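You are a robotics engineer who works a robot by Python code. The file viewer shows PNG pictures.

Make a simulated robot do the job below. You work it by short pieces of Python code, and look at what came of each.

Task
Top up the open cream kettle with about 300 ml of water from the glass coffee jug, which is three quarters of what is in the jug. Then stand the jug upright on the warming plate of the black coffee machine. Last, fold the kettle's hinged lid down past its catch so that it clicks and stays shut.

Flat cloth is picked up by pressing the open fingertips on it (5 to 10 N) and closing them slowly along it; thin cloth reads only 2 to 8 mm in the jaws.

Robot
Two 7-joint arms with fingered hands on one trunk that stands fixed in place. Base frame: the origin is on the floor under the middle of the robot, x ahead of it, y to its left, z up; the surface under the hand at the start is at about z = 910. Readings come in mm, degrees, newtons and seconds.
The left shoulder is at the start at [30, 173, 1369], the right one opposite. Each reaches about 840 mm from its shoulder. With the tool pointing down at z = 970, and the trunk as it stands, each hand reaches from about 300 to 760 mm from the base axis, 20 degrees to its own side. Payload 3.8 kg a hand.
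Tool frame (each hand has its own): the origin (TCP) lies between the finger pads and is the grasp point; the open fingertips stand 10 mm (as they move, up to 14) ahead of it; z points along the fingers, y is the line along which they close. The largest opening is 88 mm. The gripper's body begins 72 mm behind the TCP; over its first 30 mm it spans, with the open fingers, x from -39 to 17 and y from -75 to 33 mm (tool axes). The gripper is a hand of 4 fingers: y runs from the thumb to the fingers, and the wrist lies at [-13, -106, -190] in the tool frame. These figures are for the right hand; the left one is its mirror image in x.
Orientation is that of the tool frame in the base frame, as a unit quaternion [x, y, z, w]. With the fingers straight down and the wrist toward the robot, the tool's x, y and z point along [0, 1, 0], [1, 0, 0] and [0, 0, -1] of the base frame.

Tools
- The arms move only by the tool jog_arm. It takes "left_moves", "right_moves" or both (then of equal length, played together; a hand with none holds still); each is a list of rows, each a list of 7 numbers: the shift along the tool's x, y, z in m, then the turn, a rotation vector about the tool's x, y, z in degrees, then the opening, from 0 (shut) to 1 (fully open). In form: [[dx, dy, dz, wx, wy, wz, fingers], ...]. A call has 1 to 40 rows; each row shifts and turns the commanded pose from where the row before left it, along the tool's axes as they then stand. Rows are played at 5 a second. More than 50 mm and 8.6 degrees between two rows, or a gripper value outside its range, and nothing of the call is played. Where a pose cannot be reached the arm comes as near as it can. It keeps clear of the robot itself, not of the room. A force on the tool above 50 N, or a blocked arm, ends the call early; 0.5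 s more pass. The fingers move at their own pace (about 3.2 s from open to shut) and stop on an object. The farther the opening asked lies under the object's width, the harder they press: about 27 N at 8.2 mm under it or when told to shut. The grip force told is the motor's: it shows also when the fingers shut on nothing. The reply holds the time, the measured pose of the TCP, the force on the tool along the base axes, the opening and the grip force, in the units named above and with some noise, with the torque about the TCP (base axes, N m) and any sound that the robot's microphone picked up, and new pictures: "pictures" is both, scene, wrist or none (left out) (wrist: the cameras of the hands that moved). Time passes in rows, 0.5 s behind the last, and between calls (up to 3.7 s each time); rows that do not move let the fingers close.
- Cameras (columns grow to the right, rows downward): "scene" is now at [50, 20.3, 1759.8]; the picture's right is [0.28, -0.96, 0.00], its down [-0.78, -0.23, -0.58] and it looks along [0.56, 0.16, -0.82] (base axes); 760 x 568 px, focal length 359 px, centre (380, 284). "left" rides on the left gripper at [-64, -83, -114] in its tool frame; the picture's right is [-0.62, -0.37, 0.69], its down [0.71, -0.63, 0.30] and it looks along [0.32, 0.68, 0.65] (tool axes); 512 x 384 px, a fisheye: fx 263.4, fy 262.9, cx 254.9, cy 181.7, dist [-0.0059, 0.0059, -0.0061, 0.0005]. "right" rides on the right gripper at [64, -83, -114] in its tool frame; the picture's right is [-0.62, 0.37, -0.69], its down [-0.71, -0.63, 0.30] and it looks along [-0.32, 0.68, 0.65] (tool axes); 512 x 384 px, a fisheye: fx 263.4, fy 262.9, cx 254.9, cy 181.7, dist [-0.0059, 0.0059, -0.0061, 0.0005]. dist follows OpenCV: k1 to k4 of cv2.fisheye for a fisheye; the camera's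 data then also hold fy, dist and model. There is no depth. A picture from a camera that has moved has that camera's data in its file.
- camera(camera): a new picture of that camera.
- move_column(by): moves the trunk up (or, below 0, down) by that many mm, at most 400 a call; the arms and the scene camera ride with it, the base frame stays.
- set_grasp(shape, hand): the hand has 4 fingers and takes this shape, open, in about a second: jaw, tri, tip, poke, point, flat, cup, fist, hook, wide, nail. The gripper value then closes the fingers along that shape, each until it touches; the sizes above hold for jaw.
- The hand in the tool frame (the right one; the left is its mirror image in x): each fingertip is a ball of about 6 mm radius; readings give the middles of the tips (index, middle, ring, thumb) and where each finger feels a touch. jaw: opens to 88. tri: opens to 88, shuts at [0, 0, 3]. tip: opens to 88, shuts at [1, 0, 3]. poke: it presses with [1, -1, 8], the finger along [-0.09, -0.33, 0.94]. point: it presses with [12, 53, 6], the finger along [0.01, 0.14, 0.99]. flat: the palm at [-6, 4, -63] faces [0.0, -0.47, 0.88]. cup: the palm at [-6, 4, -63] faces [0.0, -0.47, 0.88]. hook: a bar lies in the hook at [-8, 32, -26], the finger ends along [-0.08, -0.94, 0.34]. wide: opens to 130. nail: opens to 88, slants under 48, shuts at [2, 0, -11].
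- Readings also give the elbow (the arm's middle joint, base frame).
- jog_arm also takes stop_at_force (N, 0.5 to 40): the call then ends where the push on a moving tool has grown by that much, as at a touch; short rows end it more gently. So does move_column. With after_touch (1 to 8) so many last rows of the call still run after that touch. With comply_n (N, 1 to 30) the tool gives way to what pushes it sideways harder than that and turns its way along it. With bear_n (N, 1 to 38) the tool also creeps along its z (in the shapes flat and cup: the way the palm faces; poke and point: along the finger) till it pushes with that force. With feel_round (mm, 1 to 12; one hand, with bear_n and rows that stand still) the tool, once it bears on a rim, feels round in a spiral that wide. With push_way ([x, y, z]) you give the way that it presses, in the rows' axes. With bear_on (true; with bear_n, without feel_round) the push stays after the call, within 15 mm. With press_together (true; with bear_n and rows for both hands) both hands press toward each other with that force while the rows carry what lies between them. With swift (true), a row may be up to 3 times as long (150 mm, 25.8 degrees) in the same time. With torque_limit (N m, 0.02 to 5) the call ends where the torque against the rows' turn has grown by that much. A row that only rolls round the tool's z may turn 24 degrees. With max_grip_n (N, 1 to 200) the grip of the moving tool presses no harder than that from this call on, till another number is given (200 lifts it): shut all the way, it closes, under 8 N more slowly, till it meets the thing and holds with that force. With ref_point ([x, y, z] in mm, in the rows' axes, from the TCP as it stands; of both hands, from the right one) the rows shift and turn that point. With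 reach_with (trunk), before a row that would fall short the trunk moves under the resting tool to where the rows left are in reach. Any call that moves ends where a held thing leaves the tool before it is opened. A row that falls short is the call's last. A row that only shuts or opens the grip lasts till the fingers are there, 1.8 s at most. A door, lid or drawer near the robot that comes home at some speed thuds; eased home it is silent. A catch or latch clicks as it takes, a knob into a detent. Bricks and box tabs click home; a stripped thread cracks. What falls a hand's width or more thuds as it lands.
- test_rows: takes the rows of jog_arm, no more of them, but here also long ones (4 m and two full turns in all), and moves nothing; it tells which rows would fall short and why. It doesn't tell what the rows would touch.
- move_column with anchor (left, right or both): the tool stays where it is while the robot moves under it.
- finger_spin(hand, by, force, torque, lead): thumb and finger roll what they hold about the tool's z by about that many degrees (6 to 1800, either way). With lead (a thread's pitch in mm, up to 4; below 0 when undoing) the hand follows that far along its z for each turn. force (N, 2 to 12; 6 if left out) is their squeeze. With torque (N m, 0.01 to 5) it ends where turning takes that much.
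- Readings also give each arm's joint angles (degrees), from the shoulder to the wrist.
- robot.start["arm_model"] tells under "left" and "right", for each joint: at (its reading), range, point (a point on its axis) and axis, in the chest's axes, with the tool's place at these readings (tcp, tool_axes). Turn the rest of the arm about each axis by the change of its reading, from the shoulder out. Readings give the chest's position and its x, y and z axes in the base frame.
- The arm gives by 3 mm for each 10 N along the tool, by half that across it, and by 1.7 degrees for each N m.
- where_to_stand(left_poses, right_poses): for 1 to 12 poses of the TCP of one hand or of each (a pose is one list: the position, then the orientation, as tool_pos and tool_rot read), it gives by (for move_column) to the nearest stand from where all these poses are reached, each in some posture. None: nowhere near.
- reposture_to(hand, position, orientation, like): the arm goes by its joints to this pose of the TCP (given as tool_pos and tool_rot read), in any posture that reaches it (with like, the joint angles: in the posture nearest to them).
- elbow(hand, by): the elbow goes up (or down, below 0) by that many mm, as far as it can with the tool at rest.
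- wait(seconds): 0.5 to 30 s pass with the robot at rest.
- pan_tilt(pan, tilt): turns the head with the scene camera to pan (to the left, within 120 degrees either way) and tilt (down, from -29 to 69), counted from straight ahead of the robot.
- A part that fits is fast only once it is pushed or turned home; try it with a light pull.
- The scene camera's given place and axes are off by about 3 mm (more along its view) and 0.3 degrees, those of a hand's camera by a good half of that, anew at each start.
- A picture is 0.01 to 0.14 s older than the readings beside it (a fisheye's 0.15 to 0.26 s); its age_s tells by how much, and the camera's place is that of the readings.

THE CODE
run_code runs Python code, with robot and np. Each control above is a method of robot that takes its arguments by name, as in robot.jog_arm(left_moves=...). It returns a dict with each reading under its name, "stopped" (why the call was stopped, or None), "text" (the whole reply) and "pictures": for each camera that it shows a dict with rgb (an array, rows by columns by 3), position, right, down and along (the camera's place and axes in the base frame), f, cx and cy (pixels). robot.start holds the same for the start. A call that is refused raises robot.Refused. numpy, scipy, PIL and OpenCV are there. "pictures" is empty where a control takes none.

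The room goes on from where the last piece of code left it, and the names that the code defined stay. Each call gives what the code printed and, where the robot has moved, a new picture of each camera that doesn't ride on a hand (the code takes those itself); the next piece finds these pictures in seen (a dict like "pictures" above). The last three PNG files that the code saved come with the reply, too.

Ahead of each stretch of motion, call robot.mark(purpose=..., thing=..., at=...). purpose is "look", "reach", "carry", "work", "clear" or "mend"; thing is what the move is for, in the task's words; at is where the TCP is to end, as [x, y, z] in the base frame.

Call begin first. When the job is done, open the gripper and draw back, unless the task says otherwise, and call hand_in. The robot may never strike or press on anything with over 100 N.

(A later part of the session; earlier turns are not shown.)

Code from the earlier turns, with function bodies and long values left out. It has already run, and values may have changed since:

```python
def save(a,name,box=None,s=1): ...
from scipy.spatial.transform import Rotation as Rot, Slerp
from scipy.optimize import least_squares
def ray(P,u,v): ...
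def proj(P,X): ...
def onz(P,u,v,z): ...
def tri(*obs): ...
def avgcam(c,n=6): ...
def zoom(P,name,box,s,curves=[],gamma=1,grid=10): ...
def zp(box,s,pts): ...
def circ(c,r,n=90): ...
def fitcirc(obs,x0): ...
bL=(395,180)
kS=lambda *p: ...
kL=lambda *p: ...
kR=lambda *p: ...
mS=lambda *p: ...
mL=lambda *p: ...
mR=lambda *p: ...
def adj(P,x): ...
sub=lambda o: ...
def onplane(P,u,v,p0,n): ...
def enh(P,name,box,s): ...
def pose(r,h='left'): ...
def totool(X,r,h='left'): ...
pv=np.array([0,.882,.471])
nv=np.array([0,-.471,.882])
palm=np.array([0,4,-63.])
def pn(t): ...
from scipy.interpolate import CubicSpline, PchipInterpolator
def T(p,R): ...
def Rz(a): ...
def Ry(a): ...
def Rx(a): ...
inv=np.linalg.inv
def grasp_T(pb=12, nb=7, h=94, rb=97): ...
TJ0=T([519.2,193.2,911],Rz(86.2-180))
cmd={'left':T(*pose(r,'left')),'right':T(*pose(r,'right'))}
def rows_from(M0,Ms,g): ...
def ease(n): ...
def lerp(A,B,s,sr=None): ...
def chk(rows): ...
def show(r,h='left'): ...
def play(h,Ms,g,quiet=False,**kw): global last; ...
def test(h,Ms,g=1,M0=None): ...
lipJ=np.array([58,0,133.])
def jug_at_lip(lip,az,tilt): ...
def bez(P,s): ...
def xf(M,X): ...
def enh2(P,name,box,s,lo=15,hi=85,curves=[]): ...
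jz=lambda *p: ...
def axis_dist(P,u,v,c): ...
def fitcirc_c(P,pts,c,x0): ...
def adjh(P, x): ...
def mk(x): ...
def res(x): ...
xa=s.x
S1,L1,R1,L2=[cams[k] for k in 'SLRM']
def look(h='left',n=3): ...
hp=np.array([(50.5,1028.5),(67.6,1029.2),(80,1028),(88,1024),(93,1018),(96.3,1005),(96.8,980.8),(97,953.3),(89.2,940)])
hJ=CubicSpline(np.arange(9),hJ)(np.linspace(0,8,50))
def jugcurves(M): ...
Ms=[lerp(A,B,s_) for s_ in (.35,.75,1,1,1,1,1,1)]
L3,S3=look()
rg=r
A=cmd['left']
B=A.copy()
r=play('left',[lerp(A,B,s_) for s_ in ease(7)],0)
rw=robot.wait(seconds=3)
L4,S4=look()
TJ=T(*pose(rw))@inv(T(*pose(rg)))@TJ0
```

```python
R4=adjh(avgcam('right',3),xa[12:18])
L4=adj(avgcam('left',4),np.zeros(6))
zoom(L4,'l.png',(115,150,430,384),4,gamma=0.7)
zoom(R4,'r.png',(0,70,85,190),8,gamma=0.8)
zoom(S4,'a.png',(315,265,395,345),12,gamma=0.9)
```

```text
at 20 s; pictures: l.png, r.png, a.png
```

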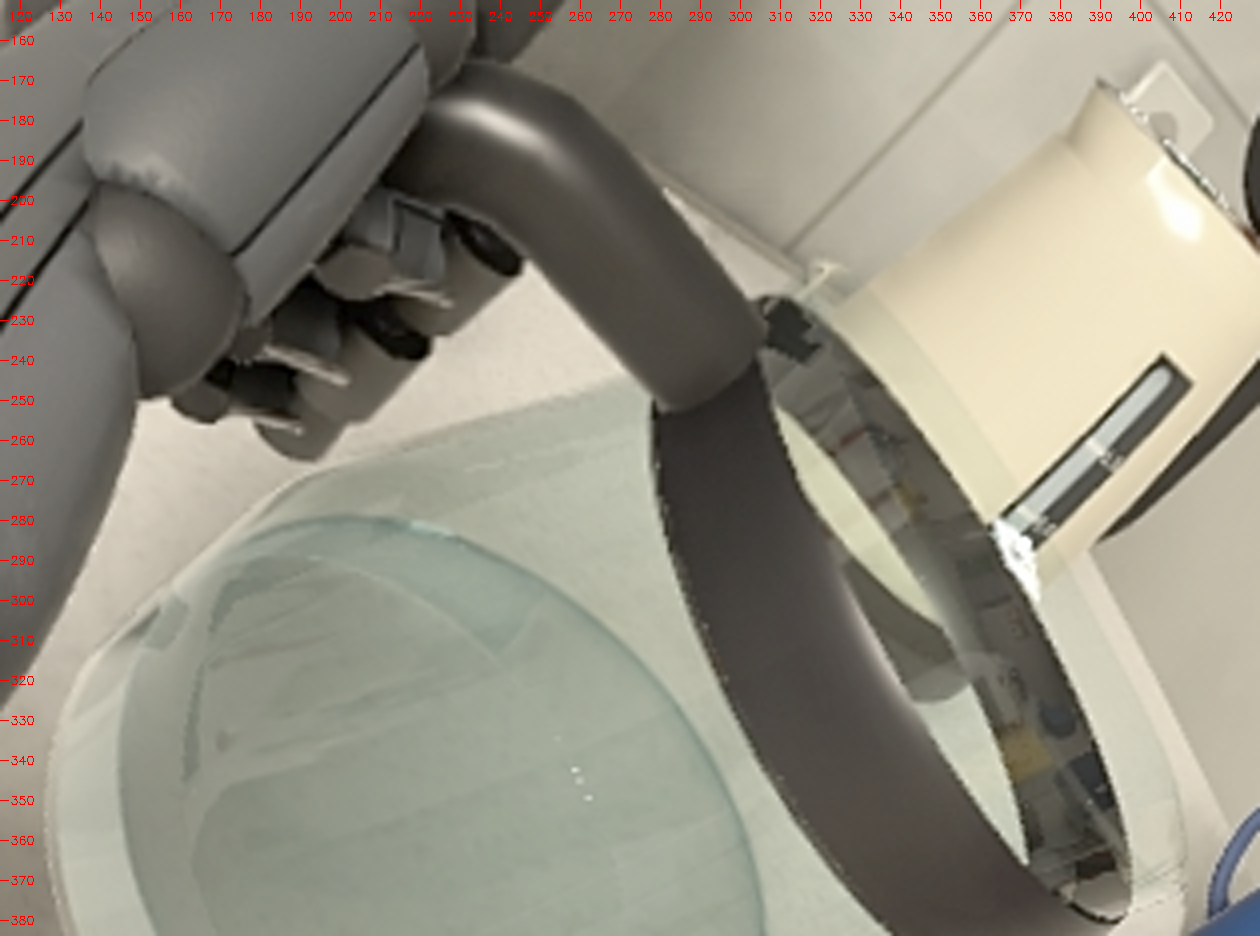

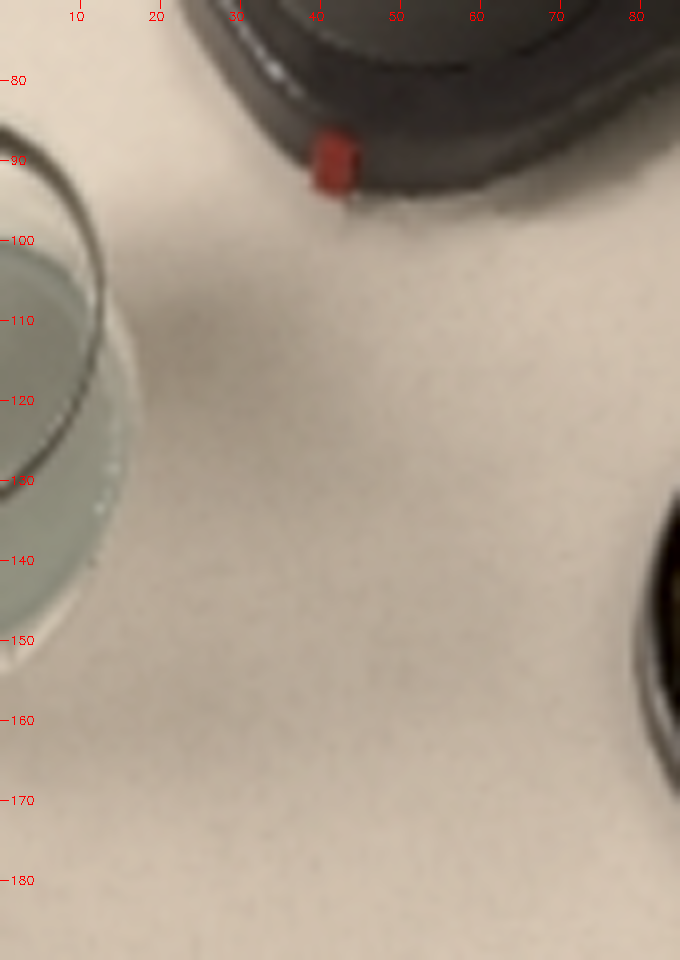

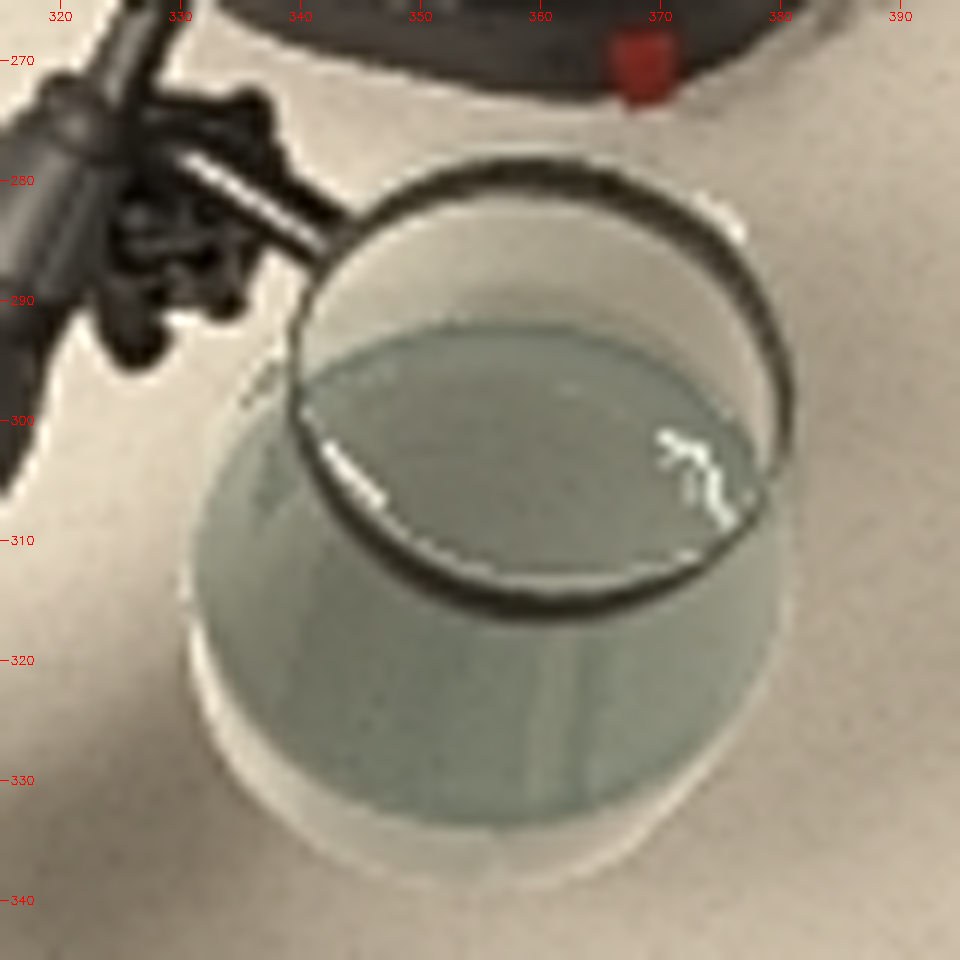

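```python
CT=circ([0,0,124.4],49.2,1500);CB=circ([0,0,109.8],50.4,1500);CM=circ([0,0,117],49.2,1500);CBOT=circ([0,0,5.5],60.9,1500)
hfine=CubicSpline(np.arange(9),np.c_[-hp[:,0],0*hp[:,0],hp[:,1]-911])(np.linspace(0,8,800))
prof=np.array([(56,-1),(60.9,5.5),(63,17),(64.8,37),(64.8,50),(60,69.5),(54.3,89),(50.2,108),(49.2,124),(51,132.5)])
def fitjug(obs,M0,sil=[]):
    def mk(x): return M0@T([0,0,100],np.eye(3))@T(x[:3],Rot.from_rotvec(x[3:],degrees=True).as_matrix())@T([0,0,-100],np.eye(3))
    def res(x):
        M=mk(x);r=[]
        for P,cur,pts,w in obs:
            q=proj(P,xf(M,cur))
            for p in pts:
                i=min(np.argmin(np.linalg.norm(q-p,axis=1)),len(q)-2);t=q[i+1]-q[i];t/=np.linalg.norm(t);d=np.array(p)-q[i]
                r.append(w*(t[0]*d[1]-t[1]*d[0]))
        Mi=inv(M);zs=np.linspace(-1,110,112);rs=np.interp(zs,prof[:,1],prof[:,0])
        for P,pts,w in sil:
            o=xf(Mi,P['position'])[0]
            for p in pts:
                d=Mi[:3,:3]@ray(P,*p);X=o+np.outer((zs-o[2])/d[2],d);r.append(w*np.min(np.hypot(X[:,0],X[:,1])-rs))
        return np.array(r)
    s=least_squares(res,np.zeros(6),loss='soft_l1');return mk(s.x),np.round(s.fun,1)
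def desc(M):
    a=Rot.from_matrix(M[:3,:3]).as_euler('ZXY',degrees=True)
    low=min(xf(M,circ([0,0,z],r_))[:,2].min() for r_,z in prof)
    print('pos',M[:3,3],'az,roll,tilt',a,'lip',xf(M,lipJ)[0],'lowest',round(low,1))
l=lambda *p:zp((115,150),4,p);s_=lambda *p:zp((315,265),12,p)
obs=[(L4,CT,l((790,298),(850,342),(920,425),(990,522),(1060,645),(1110,770),(1132,880),(1110,925),(1030,868),(960,770),(800,485),(775,410)),1),
(L4,CB,l((652,440),(665,530),(705,632),(780,785),(885,930)),1),
(L4,hfine,l((700,345),(640,265),(580,190),(520,140)),.5),
(S4,CM,s_((297,370),(540,177),(787,410),(550,606),(385,545),(720,255),(690,575),(400,205)),1.5),
(S4,hfine,s_((320,232),(250,188)),1.5),
(R4,CM,zp((0,70),8,[(10,140),(70,200),(100,290),(75,410),(10,488)]),1)]
sil=[(L4,l((620,378),(500,410),(380,447),(290,485),(200,557),(100,650),(55,740),(50,850)),1),(S4,s_((183,580),(230,760),(400,885),(560,885),(700,790),(793,600)),.5)]
M4,e=fitjug(obs,T([490,210,925],Rz(-112)@Ry(10)),sil);print(e);desc(M4)
G4=inv(M4)@T(*pose(rw))
print([pn(t) for t in xf(inv(G4),hJ[::7])])
zoom(L4,'l.png',(0,0,512,384),2.5,jugcurves(M4),gamma=0.7,grid=50)
zoom(S4,'a.png',(280,230,410,350),8,jugcurves(M4),gamma=0.6)
```

```text
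[-0.4 -0.2 -0.4  0.4  0.7  0.2  0.4  1.7 -0.1 -1.3  0.5 -0.   0.   0.9 -0.3  0.   1.6  0.  -0.   0.3  0.8 -2.   0.5  1.7 -1.3 -2.2  1.6  0.3 -0.2  0.1 -0.9
  1.2  0.6  0.6  0.2 -0.4 -0.4  0.7  0.3  0.1 -0.5  0.7  1.8  1.7 -0.9 -0.8  0.1  0.6  0.6  0.7]
pos [481.909 220.924 928.042] az,roll,tilt [-108.968   -3.135   10.862] lip [ 461.438  141.226 1047.551] lowest 916.1
[array([-16.561,  -2.247,  55.178]), array([-20.727,   2.912,  37.194]), array([-21.043,   6.399,  24.462]), array([-17.314,   8.417,  16.192]), array([-8.388,  9.626,  9.696]), array([14.158,  9.806,  3.833]), array([45.278,  9.644, -2.748]), array([63.234,  7.332,  1.602])]
at 20 s; pictures: l.png, a.png
```

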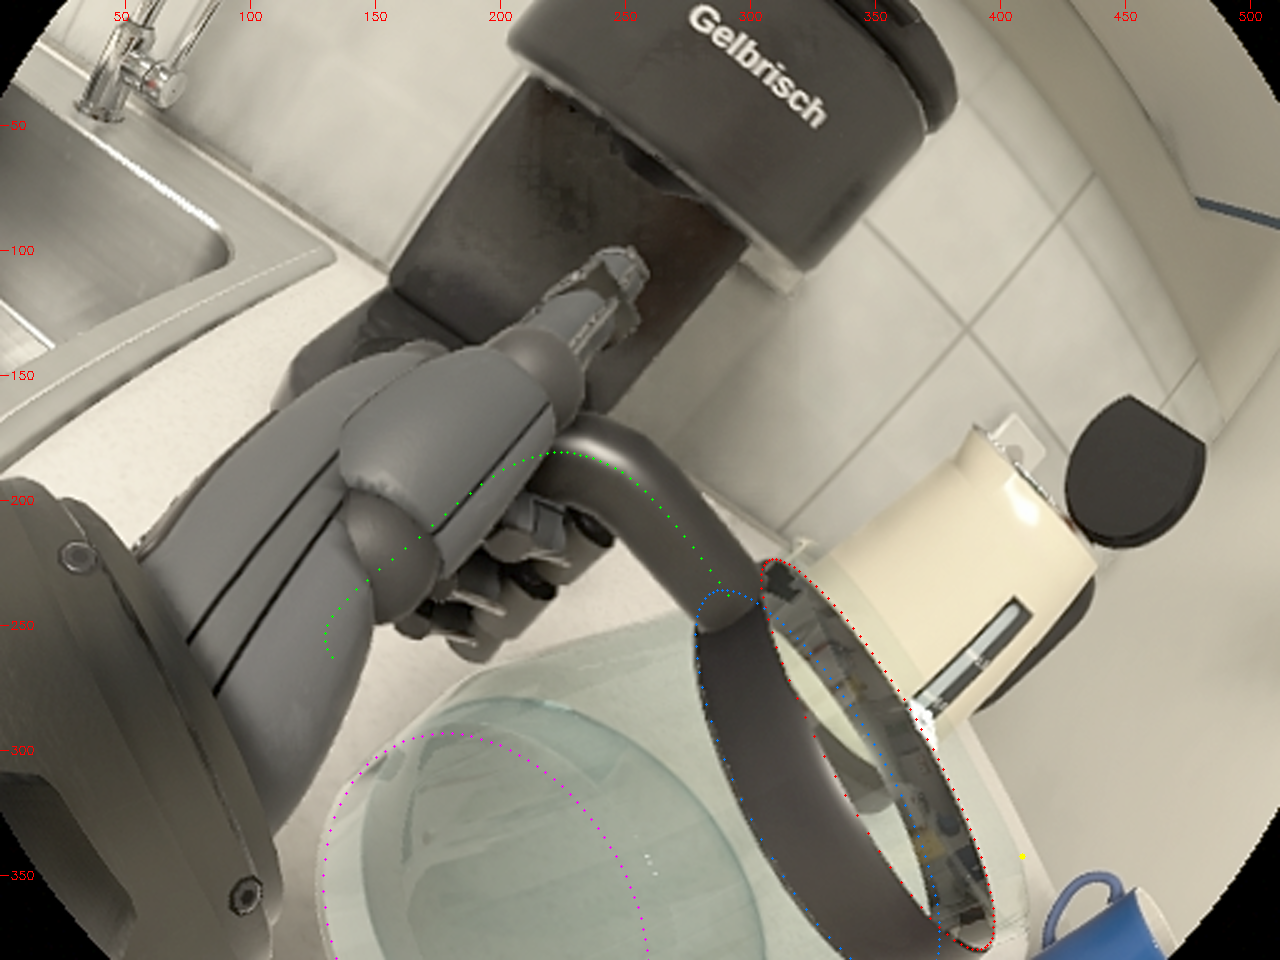

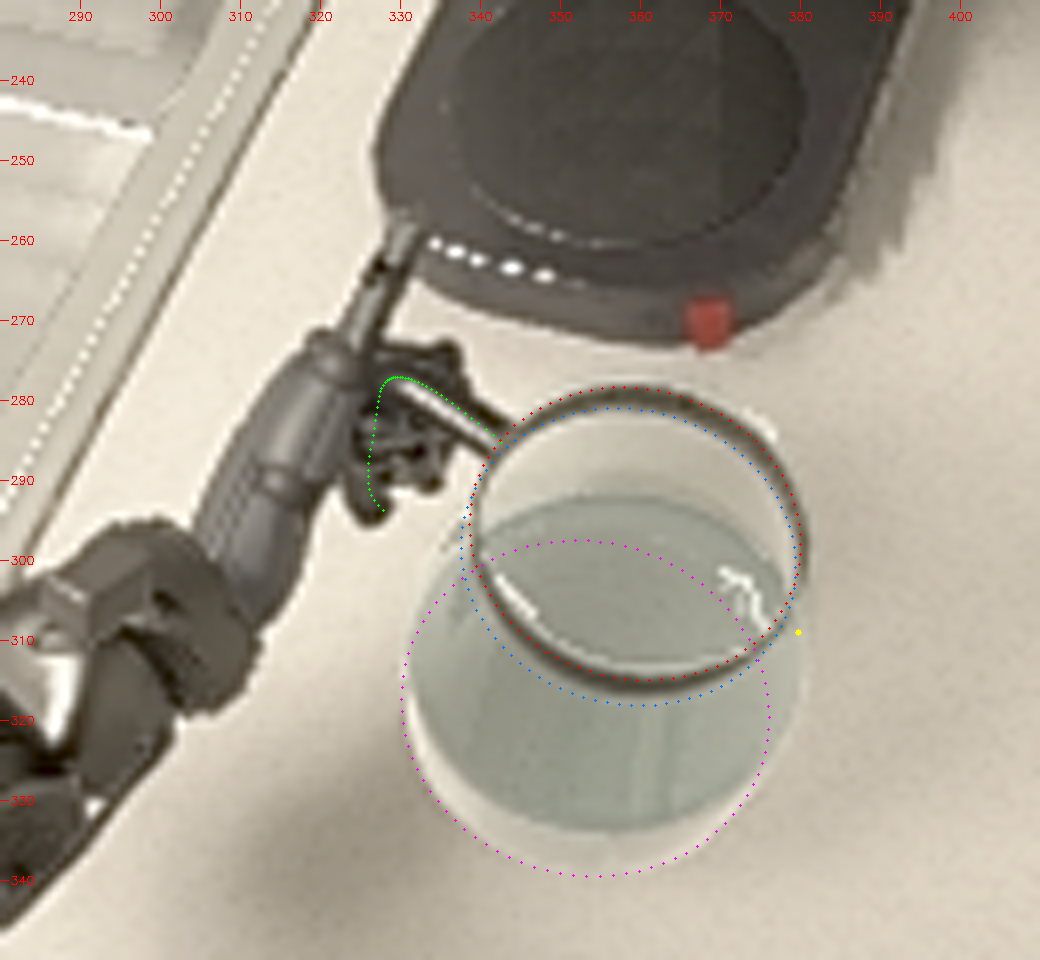

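```python
g=np.mgrid[-64:64:1.5,-64:64:1.5,2.75:133:1.5].reshape(3,-1).T+[.75,.75,0]
ins=g[np.hypot(g[:,0],g[:,1])<np.interp(g[:,2],prof[:,1],prof[:,0])-2.3]
print('vol at 38',(ins[:,2]<38).sum()*3.375e-3,'total',len(ins)*3.375e-3)
def left_ml(t,lips):
    up=Ry(t)[2];return (ins@up<max(np.array(l_)@up for l_ in lips)).sum()*3.375e-3
for t in range(50,96,3):print(t,[round(left_ml(t,l_)) for l_ in([[48.7,0,132.5]],[[57,0,132.5],[47,0,122]],[[57,0,132.5]])])
print('spout',xf(inv(TJ0),onz(L1,*zp(bL,12,[(838,160)])[0],1043.5)))
zoom(L2,'l.png',(400,155,512,255),10,gamma=0.5)
zoom(R1,'r.png',(140,75,215,150),12,gamma=0.5)
```

```text
vol at 38 415.479375 total 1291.52475
50 [763, 682, 669]
53 [693, 619, 595]
56 [623, 557, 523]
59 [554, 499, 454]
62 [489, 442, 391]
65 [426, 388, 331]
68 [368, 338, 275]
71 [313, 291, 224]
74 [260, 246, 177]
77 [212, 205, 134]
80 [167, 165, 96]
83 [125, 129, 62]
86 [88, 96, 34]
89 [55, 66, 13]
92 [28, 40, 1]
95 [9, 19, 0]
spout [[ 57.752   1.036 132.5  ]]
at 20 s; pictures: l.png, r.png
```

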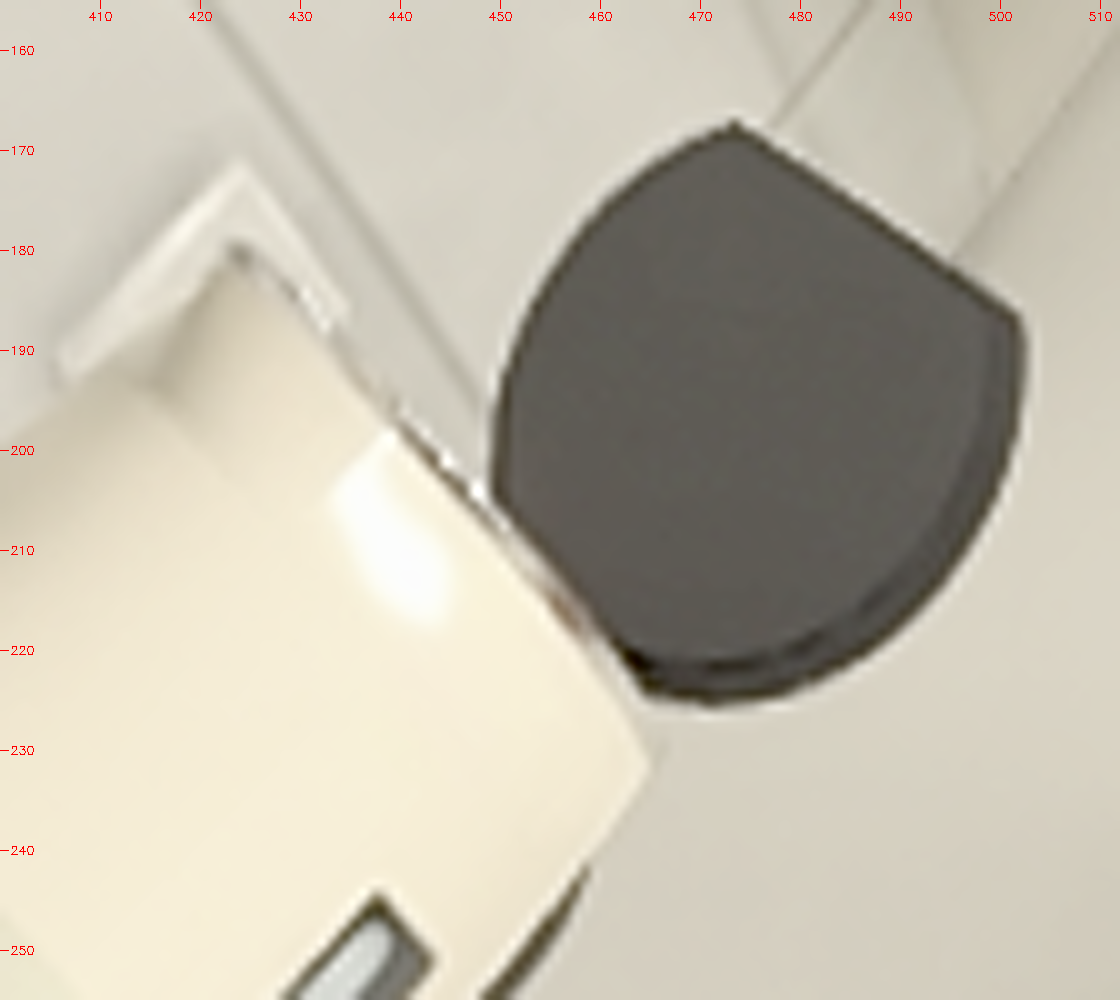

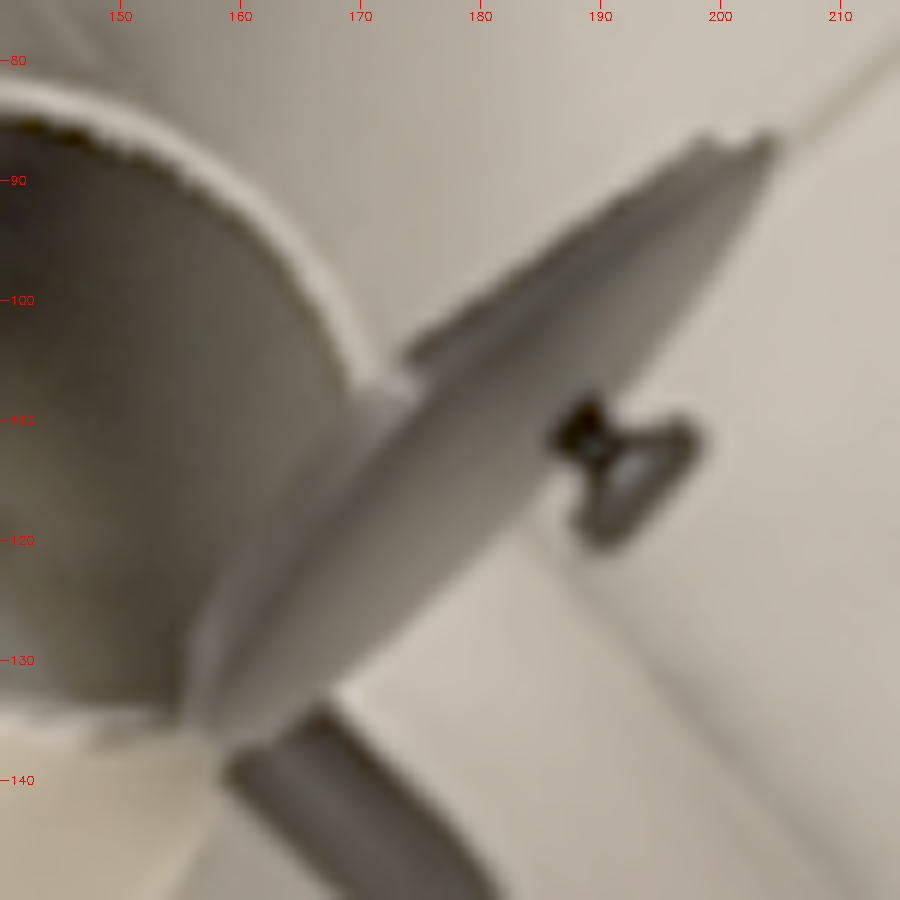

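```python
lz=lambda *p:zp((400,155),10,p);rz=lambda *p:zp((140,75),12,p)
print('lid far corner',tri((L2,*lz((735,120))[0]),(R1,*rz((770,138))[0]),(S1,*kS((613,80))[0])))
print('knob top',tri((R1,*rz((645,487))[0]),(S1,*kS((675,240))[0]),(L1,*kL((287,42))[0])))
print('knob root',tri((R1,*rz((570,420))[0]),(S1,*kS((620,238))[0])))
for p in lz((735,120),(1018,315),(1020,420),(920,610),(720,706),(645,692),(540,290),(495,480)): print(onplane(L2,*p,np.array([694,-67,1200]),np.array([.04,1,0])))
print('rim side',axis_dist(L2,*lz((650,765))[0],np.array([696,-16])))
print('k handle',tri((S1,*kS((700,490))[0]),(R1,*kR((765,640))[0])),tri((S1,*kS((635,690))[0]),(R1,*kR((620,795))[0])))
KC=np.array([696.5,-16,1124.5])
# clearance model
jugpts=np.vstack([circ([0,0,z],np.interp(z,prof[:,1],prof[:,0]),36) for z in np.linspace(-1,132.5,20)]+[lipJ,hJ+[-8,0,0]])
def frompn(x,p,n): return palm+np.array([x,0,0])+p*pv+n*nv
handpts=np.array([frompn(x,p,n) for x in(-20,10,39) for p,n in[(35,-22),(38,25),(0,-25),(-60,-35)]]+[frompn(-48,55,5),frompn(-35,55,0)])
def d_machine(X):
    # rounded box in plan
    q=np.c_[np.maximum(np.abs(X[:,0]-800)-(157-50),0),np.maximum(np.abs(X[:,1]-285)-(90-50),0)]
    dh=np.hypot(*q.T)-50;dz=X[:,2]-1235
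    return np.where((dh>0)&(dz>0),np.hypot(dh,dz),np.maximum(dh,dz)).min()
krim=np.vstack([circ(KC,58,72)]+[np.linspace([700,66,1124],[KC[0]+sx*38+2,KC[1]+44,1124],10) for sx in(-1,1)])
kall=np.vstack([krim]+[circ([*KC[:2],z],58+(1124-z)*.115,48) for z in range(930,1124,10)])
from scipy.spatial import cKDTree
ktree=cKDTree(kall)
def clear(M,G):
    X=np.vstack([xf(M,jugpts),xf(M@G,handpts)]);return round(d_machine(X)),round(ktree.query(X)[0].min())
for az in(-80,-70,-60):
  u=Rz(az)[:,0]
  for t,h in[(30,50),(45,50),(55,46),(62,42),(70,36),(80,30),(88,26)]:
    M=jug_at_lip(KC-20*u+[0,0,h],az,t);Mt=M@G4
    print(az,t,h,clear(M,G4),'tcp',Mt[:3,3].round(),'wrist',xf(Mt,[13,-106,-190])[0].round(),'cam',xf(Mt,[-64,-83,-114])[0].round())
```

```text
lid far corner (array([ 739.905,  -63.136, 1228.353]), [[0.0, 0.0], [0.2, -0.2], [-0.0, 0.2]])
knob top (array([ 697.836,  -91.062, 1205.308]), [[0.4, 0.6], [-0.8, 0.1], [-0.1, -0.4]])
knob root (array([ 697.753,  -76.19 , 1202.928]), [[-0.0, 0.2], [-0.1, -0.1]])
[ 744.409  -69.016 1230.541]
[ 660.737  -65.669 1229.229]
[ 646.372  -65.095 1213.452]
[ 637.673  -64.747 1175.466]
[ 656.578  -65.503 1139.25 ]
[ 670.929  -66.077 1131.802]
[ 755.815  -69.473 1177.648]
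[ 731.647  -68.506 1142.076]
rim side (np.float64(56.6), np.float64(1120.5))
k handle (array([ 699.235, -130.872, 1100.079]), [[-0.5, -0.6], [0.1, 1.0]]) (array([ 699.064, -140.47 ,  986.972]), [[-0.5, -0.4], [0.2, 0.7]])
-80 30 50 (-5, 2) tcp [ 702.  119. 1203.] wrist [ 487.  152. 1201.] cam [ 561.  100. 1264.]
-80 45 50 (9, 3) tcp [ 704.  108. 1231.] wrist [ 489.  139. 1247.] cam [ 566.   73. 1291.]
-80 55 46 (18, 4) tcp [ 706.   96. 1244.] wrist [ 492.  124. 1271.] cam [ 570.   52. 1301.]
-80 62 42 (21, 8) tcp [ 708.   87. 1250.] wrist [ 494.  111. 1285.] cam [ 572.   35. 1305.]
-80 70 36 (27, 13) tcp [ 710.   75. 1254.] wrist [ 497.   93. 1298.] cam [ 576.   16. 1305.]
-80 80 30 (38, 19) tcp [ 713.   58. 1258.] wrist [ 502.   68. 1311.] cam [ 580.   -9. 1302.]
-80 88 26 (48, 24) tcp [ 715.   43. 1260.] wrist [ 505.   46. 1319.] cam [ 584.  -29. 1298.]
-70 30 50 (22, 2) tcp [ 679.  118. 1203.] wrist [ 461.  113. 1201.] cam [ 543.   75. 1264.]
-70 45 50 (28, 1) tcp [ 683.  107. 1231.] wrist [ 465.  101. 1247.] cam [ 552.   49. 1291.]
-70 55 46 (26, 9) tcp [ 686.   96. 1244.] wrist [ 470.   87. 1271.] cam [ 560.   29. 1301.]
-70 62 42 (27, 14) tcp [ 690.   87. 1250.] wrist [ 475.   74. 1285.] cam [ 565.   13. 1305.]
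-70 70 36 (30, 18) tcp [ 694.   76. 1254.] wrist [ 481.   57. 1298.] cam [ 572.   -5. 1305.]
-70 80 30 (38, 23) tcp [ 700.   60. 1258.] wrist [ 490.   33. 1311.] cam [ 581.  -29. 1302.]
-70 88 26 (45, 27) tcp [ 705.   45. 1260.] wrist [ 498.   12. 1319.] cam [ 588.  -49. 1298.]
-60 30 50 (51, 2) tcp [ 656.  112. 1203.] wrist [ 442.   70. 1201.] cam [ 530.   47. 1264.]
-60 45 50 (43, 6) tcp [ 661.  103. 1231.] wrist [ 448.   59. 1247.] cam [ 543.   23. 1291.]
-60 55 46 (41, 14) tcp [ 667.   93. 1244.] wrist [ 456.   46. 1271.] cam [ 554.    4. 1301.]
-60 62 42 (41, 18) tcp [ 672.   85. 1250.] wrist [ 463.   34. 1285.] cam [ 562.  -10. 1305.]
-60 70 36 (43, 22) tcp [ 678.   74. 1254.] wrist [ 472.   19. 1298.] cam [ 572.  -27. 1305.]
-60 80 30 (47, 26) tcp [ 687.   59. 1258.] wrist [ 485.   -4. 1311.] cam [ 585.  -49. 1302.]
-60 88 26 (51, 29) tcp [ 694.   46. 1260.] wrist [ 496.  -23. 1319.] cam [ 595.  -67. 1298.]
at 20 s; pictures: none, as the robot has not moved
```

```python
KC=np.array([697.5,-16,1123.]);AZ=-65;u=Rz(AZ)[:,0]
Gc=inv(M4)@cmd['left']     # commanded tool in jug frame (includes sag)
lip0=xf(M4,lipJ)[0];lip1=KC-20*u+[0,0,64]
Ms=[];cl=[]
for s in ease(32):
    lip=bez([lip0,lip0+[0,0,130],[610,70,1275],lip1],s)
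    w=np.clip((s-.04)/.96,0,1);wa=np.clip((s-.04)/.85,0,1);wa=wa*wa*(3-2*wa)
    R=Rz(-108.97+(AZ+108.97)*wa)@Rx(-3.13*(1-wa))@Ry(10.86+(48-10.86)*w**2)
    M=T(lip-R@lipJ,R);Ms.append(M@Gc);cl.append(clear(M,G4))
print(cl,chk(rows_from(cmd['left'],Ms,0)));test('left',Ms,0)
assert min(c_[0] for c_ in cl)>20 and min(c_[1] for c_ in cl)>12
robot.mark(purpose='carry',thing='glass coffee jug',at=Ms[-1][:3,3].tolist())
r=play('left',Ms,0)
rw=robot.wait(seconds=3);show(rw)
def look3():
    return adj(avgcam('left',3),np.zeros(6)),adj(avgcam('scene',2),xa[:6]),adjh(avgcam('right',2),xa[12:18])
L5,S5,R5=look3();M5=T(*pose(rw))@inv(G4);desc(M5)
zoom(L5,'l.png',(0,0,512,384),2.5,jugcurves(M5)+[krim],gamma=0.7,grid=50)
zoom(R5,'r.png',(0,0,256,220),4,jugcurves(M5),gamma=0.7,grid=50)
zoom(S5,'a.png',(360,130,540,320),5,jugcurves(M5),gamma=0.6)
```

```text
[(85, 172), (85, 172), (85, 173), (84, 173), (84, 173), (83, 173), (82, 172), (81, 171), (81, 169), (80, 166), (79, 163), (76, 158), (71, 153), (66, 147), (60, 140), (55, 132), (50, 123), (45, 114), (41, 104), (38, 94), (35, 85), (33, 75), (31, 65), (29, 56), (29, 47), (28, 39), (29, 32), (30, 25), (31, 20), (33, 16), (34, 13), (34, 12)] (32, np.float64(15.239215828553851), np.float64(3.9727600352425987))
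every row is in reach
left fingertips at the last pose, as now bent (base frame): [[625.0, 108.0, 1273.0], [620.0, 119.0, 1264.0], [620.0, 128.0, 1253.0], [668.0, 120.0, 1316.0]]
Traceback (most recent call last):
  File "code22", line 12, in <module>
    assert min(c_[0] for c_ in cl)>20 and min(c_[1] for c_ in cl)>12
           ^^^^^^^^^^^^^^^^^^^^^^^^^^^^^^^^^^^^^^^^^^^^^^^^^^^^^^^^^
AssertionError
at 20 s; pictures: scene
```

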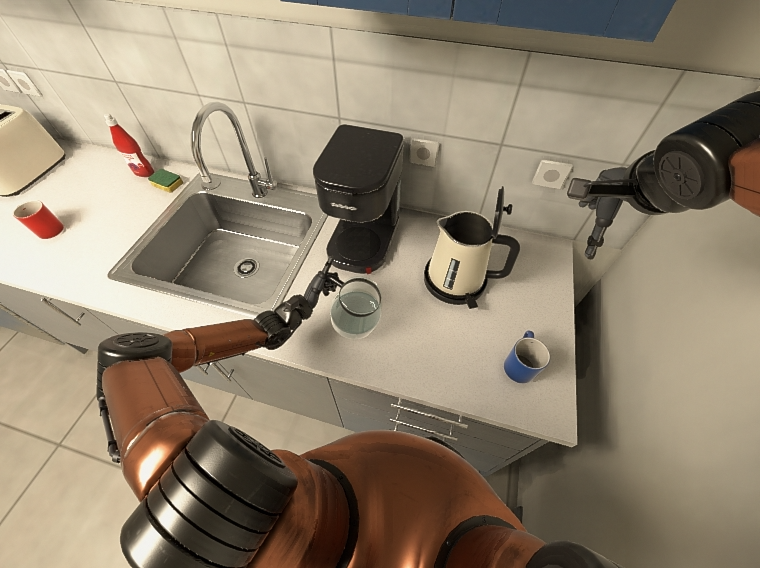

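```python
lip1=KC-22*u+[0,0,76]
Ms=[];cl=[]
for s in ease(28):
    lip=bez([lip0,lip0+[0,0,130],[605,60,1275],lip1],s)
    w=np.clip((s-.04)/.96,0,1);wa=np.clip((s-.04)/.85,0,1);wa=wa*wa*(3-2*wa)
    R=Rz(-108.97+(AZ+108.97)*wa)@Rx(-3.13*(1-wa))@Ry(10.86+(48-10.86)*w**2)
    M=T(lip-R@lipJ,R);Ms.append(M@Gc);cl.append(clear(M,G4))
print(np.min(cl,0),chk(rows_from(cmd['left'],Ms,0)))
assert min(c_[0] for c_ in cl)>20 and min(c_[1] for c_ in cl)>15
robot.mark(purpose='carry',thing='glass coffee jug',at=Ms[-1][:3,3].tolist())
r=play('left',Ms,0)
rw=robot.wait(seconds=3);show(rw)
def look3():
    return adj(avgcam('left',3),np.zeros(6)),adj(avgcam('scene',2),xa[:6]),adjh(avgcam('right',2),xa[12:18])
L5,S5,R5=look3();M5=T(*pose(rw))@inv(G4);desc(M5)
zoom(L5,'l.png',(0,0,512,384),2.5,jugcurves(M5)+[krim],gamma=0.7,grid=50)
zoom(R5,'r.png',(0,0,256,220),4,jugcurves(M5),gamma=0.7,grid=50)
zoom(S5,'a.png',(360,130,540,320),5,jugcurves(M5),gamma=0.6)
```

```text
[30 21] (28, np.float64(17.683157772889516), np.float64(4.536029757662201))
t 27.6 stopped None
   left_tool_pos: [672.1, 104.5, 1260.8]
   left_tool_rot: [0.325, 0.775, 0.061, 0.539]
   left_force: [0.0, 0.0, -7.9]
   left_ft_torque: [0.13, -0.24, 0.01]
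   left_opening: 0.1
   left_grip_force: 27.0
   left_shape: hook
   left_fingertips: [[-6.5, -7.1, -52.4], [7.6, -5.4, -56.6], [23.6, -4.0, -55.6], [-42.3, 39.7, -35.1]]
   left_touch: [[-7.6, -3.6, -48.8], [7.9, -2.3, -56.4], [24.7, 15.6, -54.2], [-19.3, 3.2, -53.5]]
   left_joint angles: [40.9, 96.8, 76.3, 102.3, -14.0, -79.6, -44.1]
   left_elbow: [293.5, 328.8, 1263.2]
   left joints allow a turn about the tool's z of: [360.0, -270.0]
   chest position: [1.7, -0.5, 1368.0]
t 30.8 stopped None
   left_tool_pos: [672.1, 104.4, 1260.9]
   left_tool_rot: [0.325, 0.775, 0.061, 0.539]
   left_force: [0.5, 0.6, -8.1]
   left_mean force: [-0.04, -0.07, -7.76]
   left_ft_torque: [0.06, -0.24, 0.02]
   left_opening: 0.1
   left_grip_force: 27.6
   left_shape: hook
   left_fingertips: [[-6.5, -7.1, -52.4], [7.6, -5.4, -56.6], [23.6, -4.0, -55.6], [-42.3, 39.7, -35.1]]
   left_touch: [[-7.0, -4.7, -49.7], [8.0, -2.3, -56.5], [25.3, 16.6, -54.7], [-19.1, 2.8, -54.1]]
   left_joint angles: [40.9, 96.8, 76.3, 102.3, -14.0, -79.6, -44.1]
   left_elbow: [293.5, 328.8, 1263.2]
   chest position: [1.7, -0.6, 1368.0]
pos [ 628.215  127.729 1153.349] az,roll,tilt [-64.747  -0.422  47.735] lip [ 687.156    3.575 1199.876] lowest 1111.2
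at 31 s; pictures: scene, l.png, r.png, a.png
```

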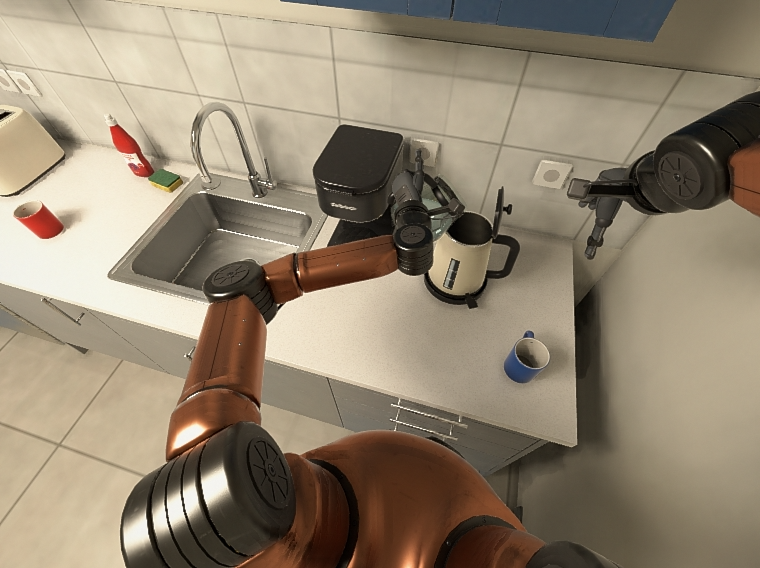

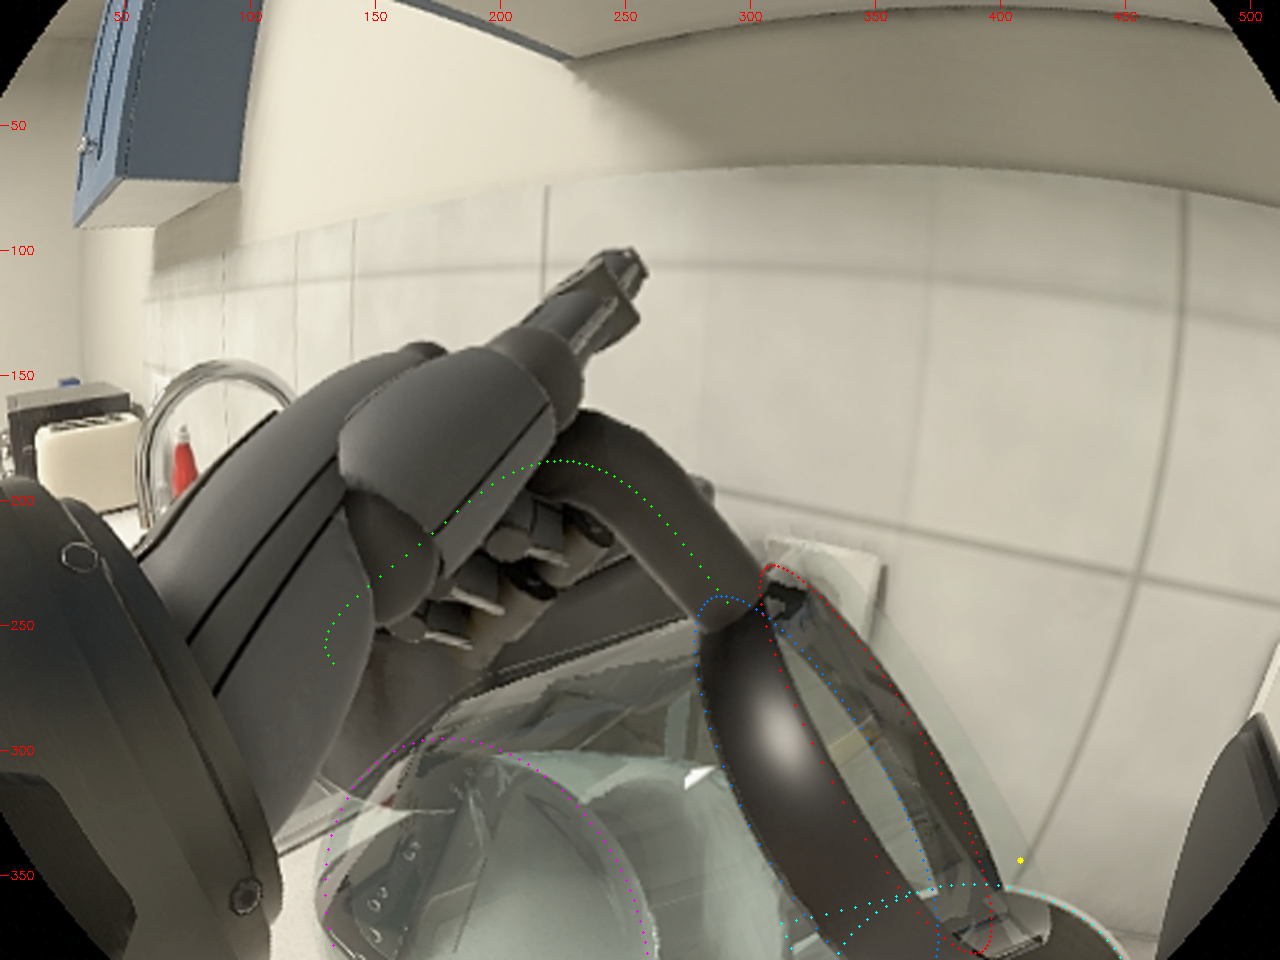

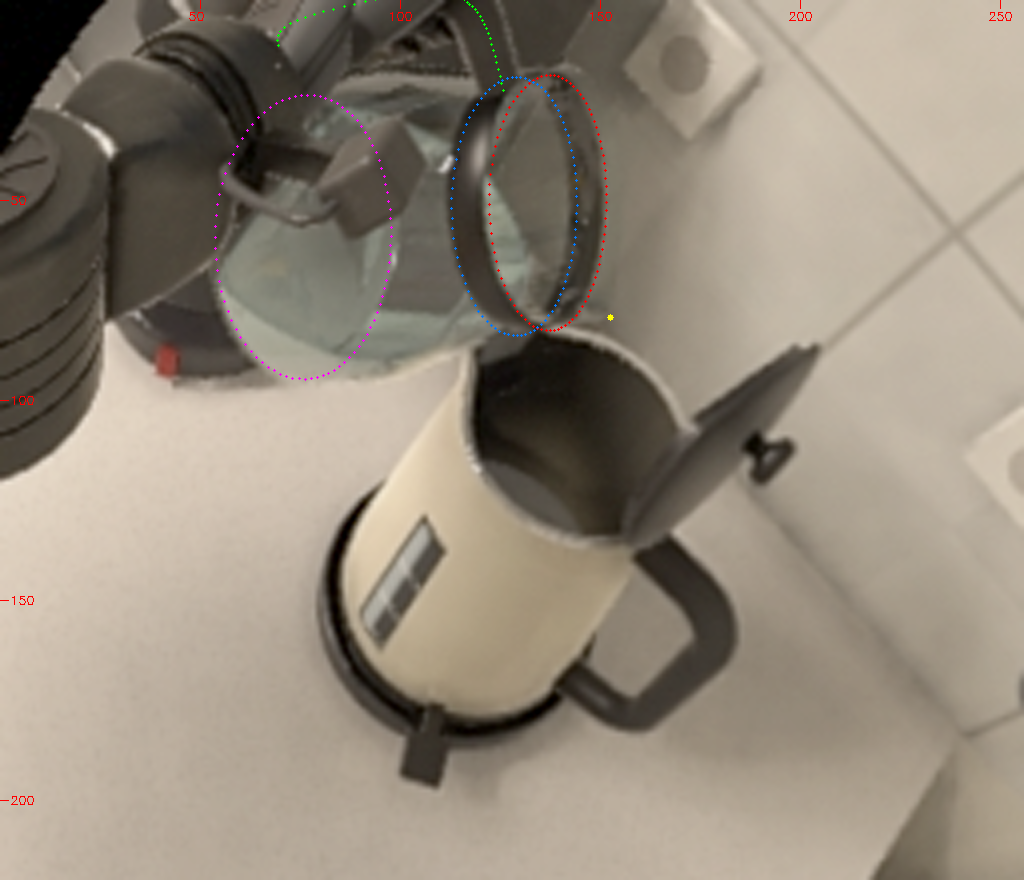

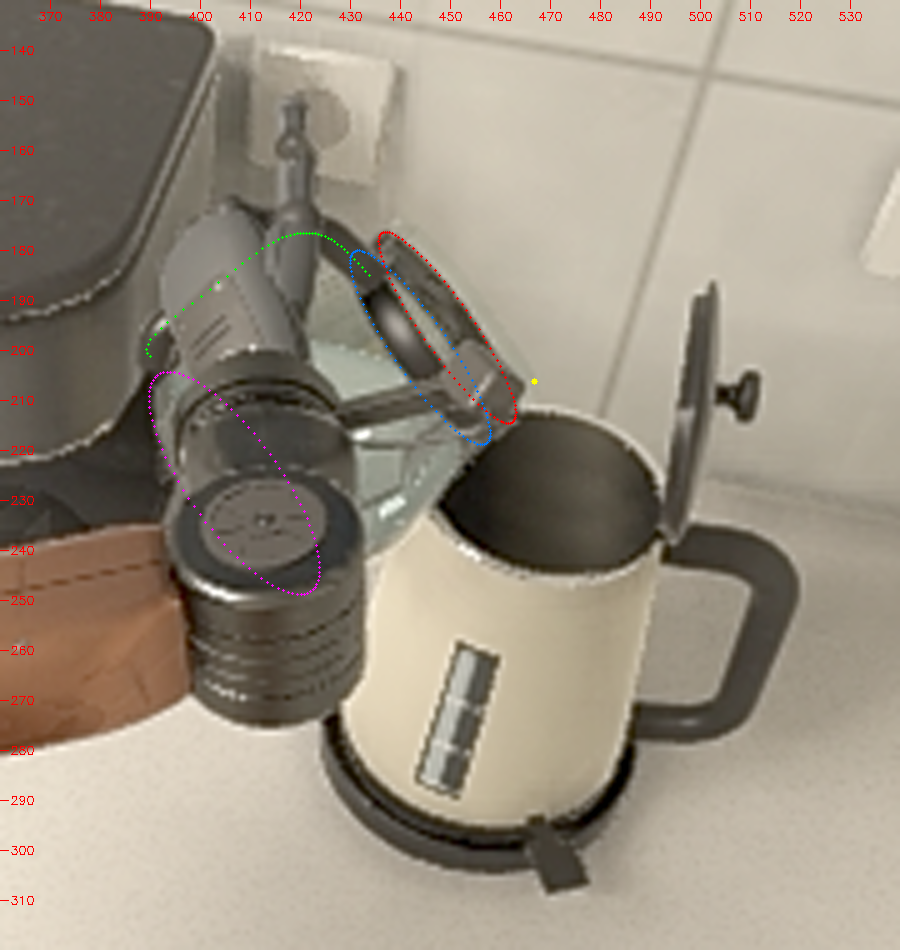

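```python
W0=7.73
hfun=PchipInterpolator([40,48,55,62,70,80,100],[95,76,59,47,39,32,30])
def pourpose(t): return jug_at_lip(KC-np.interp(t,[48,70],[22,18])*u+[0,0,float(hfun(t))],AZ,t)@Gc
ts=PchipInterpolator([0,2,9,22,24],[48,49.5,61,71.3,72])(np.arange(1,25))
print([clear(pourpose(t)@inv(Gc),G4) for t in ts[::3]])
test('left',[pourpose(t) for t in range(50,100,5)],0)
robot.mark(purpose='work',thing='pour water from the glass coffee jug into the kettle',at=pourpose(84)[:3,3].tolist())
r=play('left',[pourpose(t) for t in ts],0,quiet=True);print(r['stopped'],r['left_force'])
rw=robot.wait(seconds=1);show(rw)
def views(rw,G):
    global L5,S5,R5,M5
    L5,S5,R5=adj(avgcam('left',1),np.zeros(6)),adj(avgcam('scene',1),xa[:6]),adjh(avgcam('right',1),xa[12:18]);M5=T(*pose(rw))@inv(G);desc(M5)
    zoom(L5,'l.png',(0,0,512,384),2.5,jugcurves(M5)+[krim],gamma=0.7,grid=50)
    zoom(R5,'r.png',(0,0,256,220),4,jugcurves(M5),gamma=0.7,grid=50)
    zoom(S5,'a.png',(360,130,540,320),5,jugcurves(M5),gamma=0.6)
views(rw,G4)
```

```text
[(32, 21), (32, 20), (33, 18), (34, 18), (35, 18), (36, 19), (37, 20), (37, 20)]
every row is in reach
left fingertips at the last pose, as now bent (base frame): [[669.0, 14.0, 1303.0], [661.0, 27.0, 1306.0], [658.0, 41.0, 1304.0], [724.0, 0.0, 1326.0]]
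None [-0.5, 0.7, -8.5]
t 37.0 stopped None
   left_tool_pos: [687.3, 69.7, 1258.5]
   left_tool_rot: [0.425, 0.793, 0.176, 0.399]
   left_force: [0.4, 0.4, -7.3]
   left_mean force: [-0.1, -0.04, -7.31]
   left_ft_torque: [-0.09, -0.31, -0.01]
   left_opening: 0.1
   left_grip_force: 27.1
   left_shape: hook
   left_fingertips: [[-6.5, -7.1, -52.4], [7.6, -5.4, -56.6], [23.6, -4.0, -55.6], [-42.3, 39.7, -35.1]]
   left_touch: [[-7.3, -3.1, -49.9], [7.8, -2.6, -56.1], [25.1, 14.9, -54.7], [-20.2, 3.4, -54.3]]
   left_joint angles: [29.8, 91.4, 72.4, 94.4, -4.1, -84.2, -62.5]
   left_elbow: [325.3, 288.8, 1307.7]
   chest position: [1.6, -0.6, 1368.3]
pos [ 626.642  129.522 1176.163] az,roll,tilt [-64.735  -0.263  71.58 ] lip [ 688.268   -1.193 1163.161] lowest 1120.1
at 38 s; pictures: scene, l.png, r.png, a.png
```

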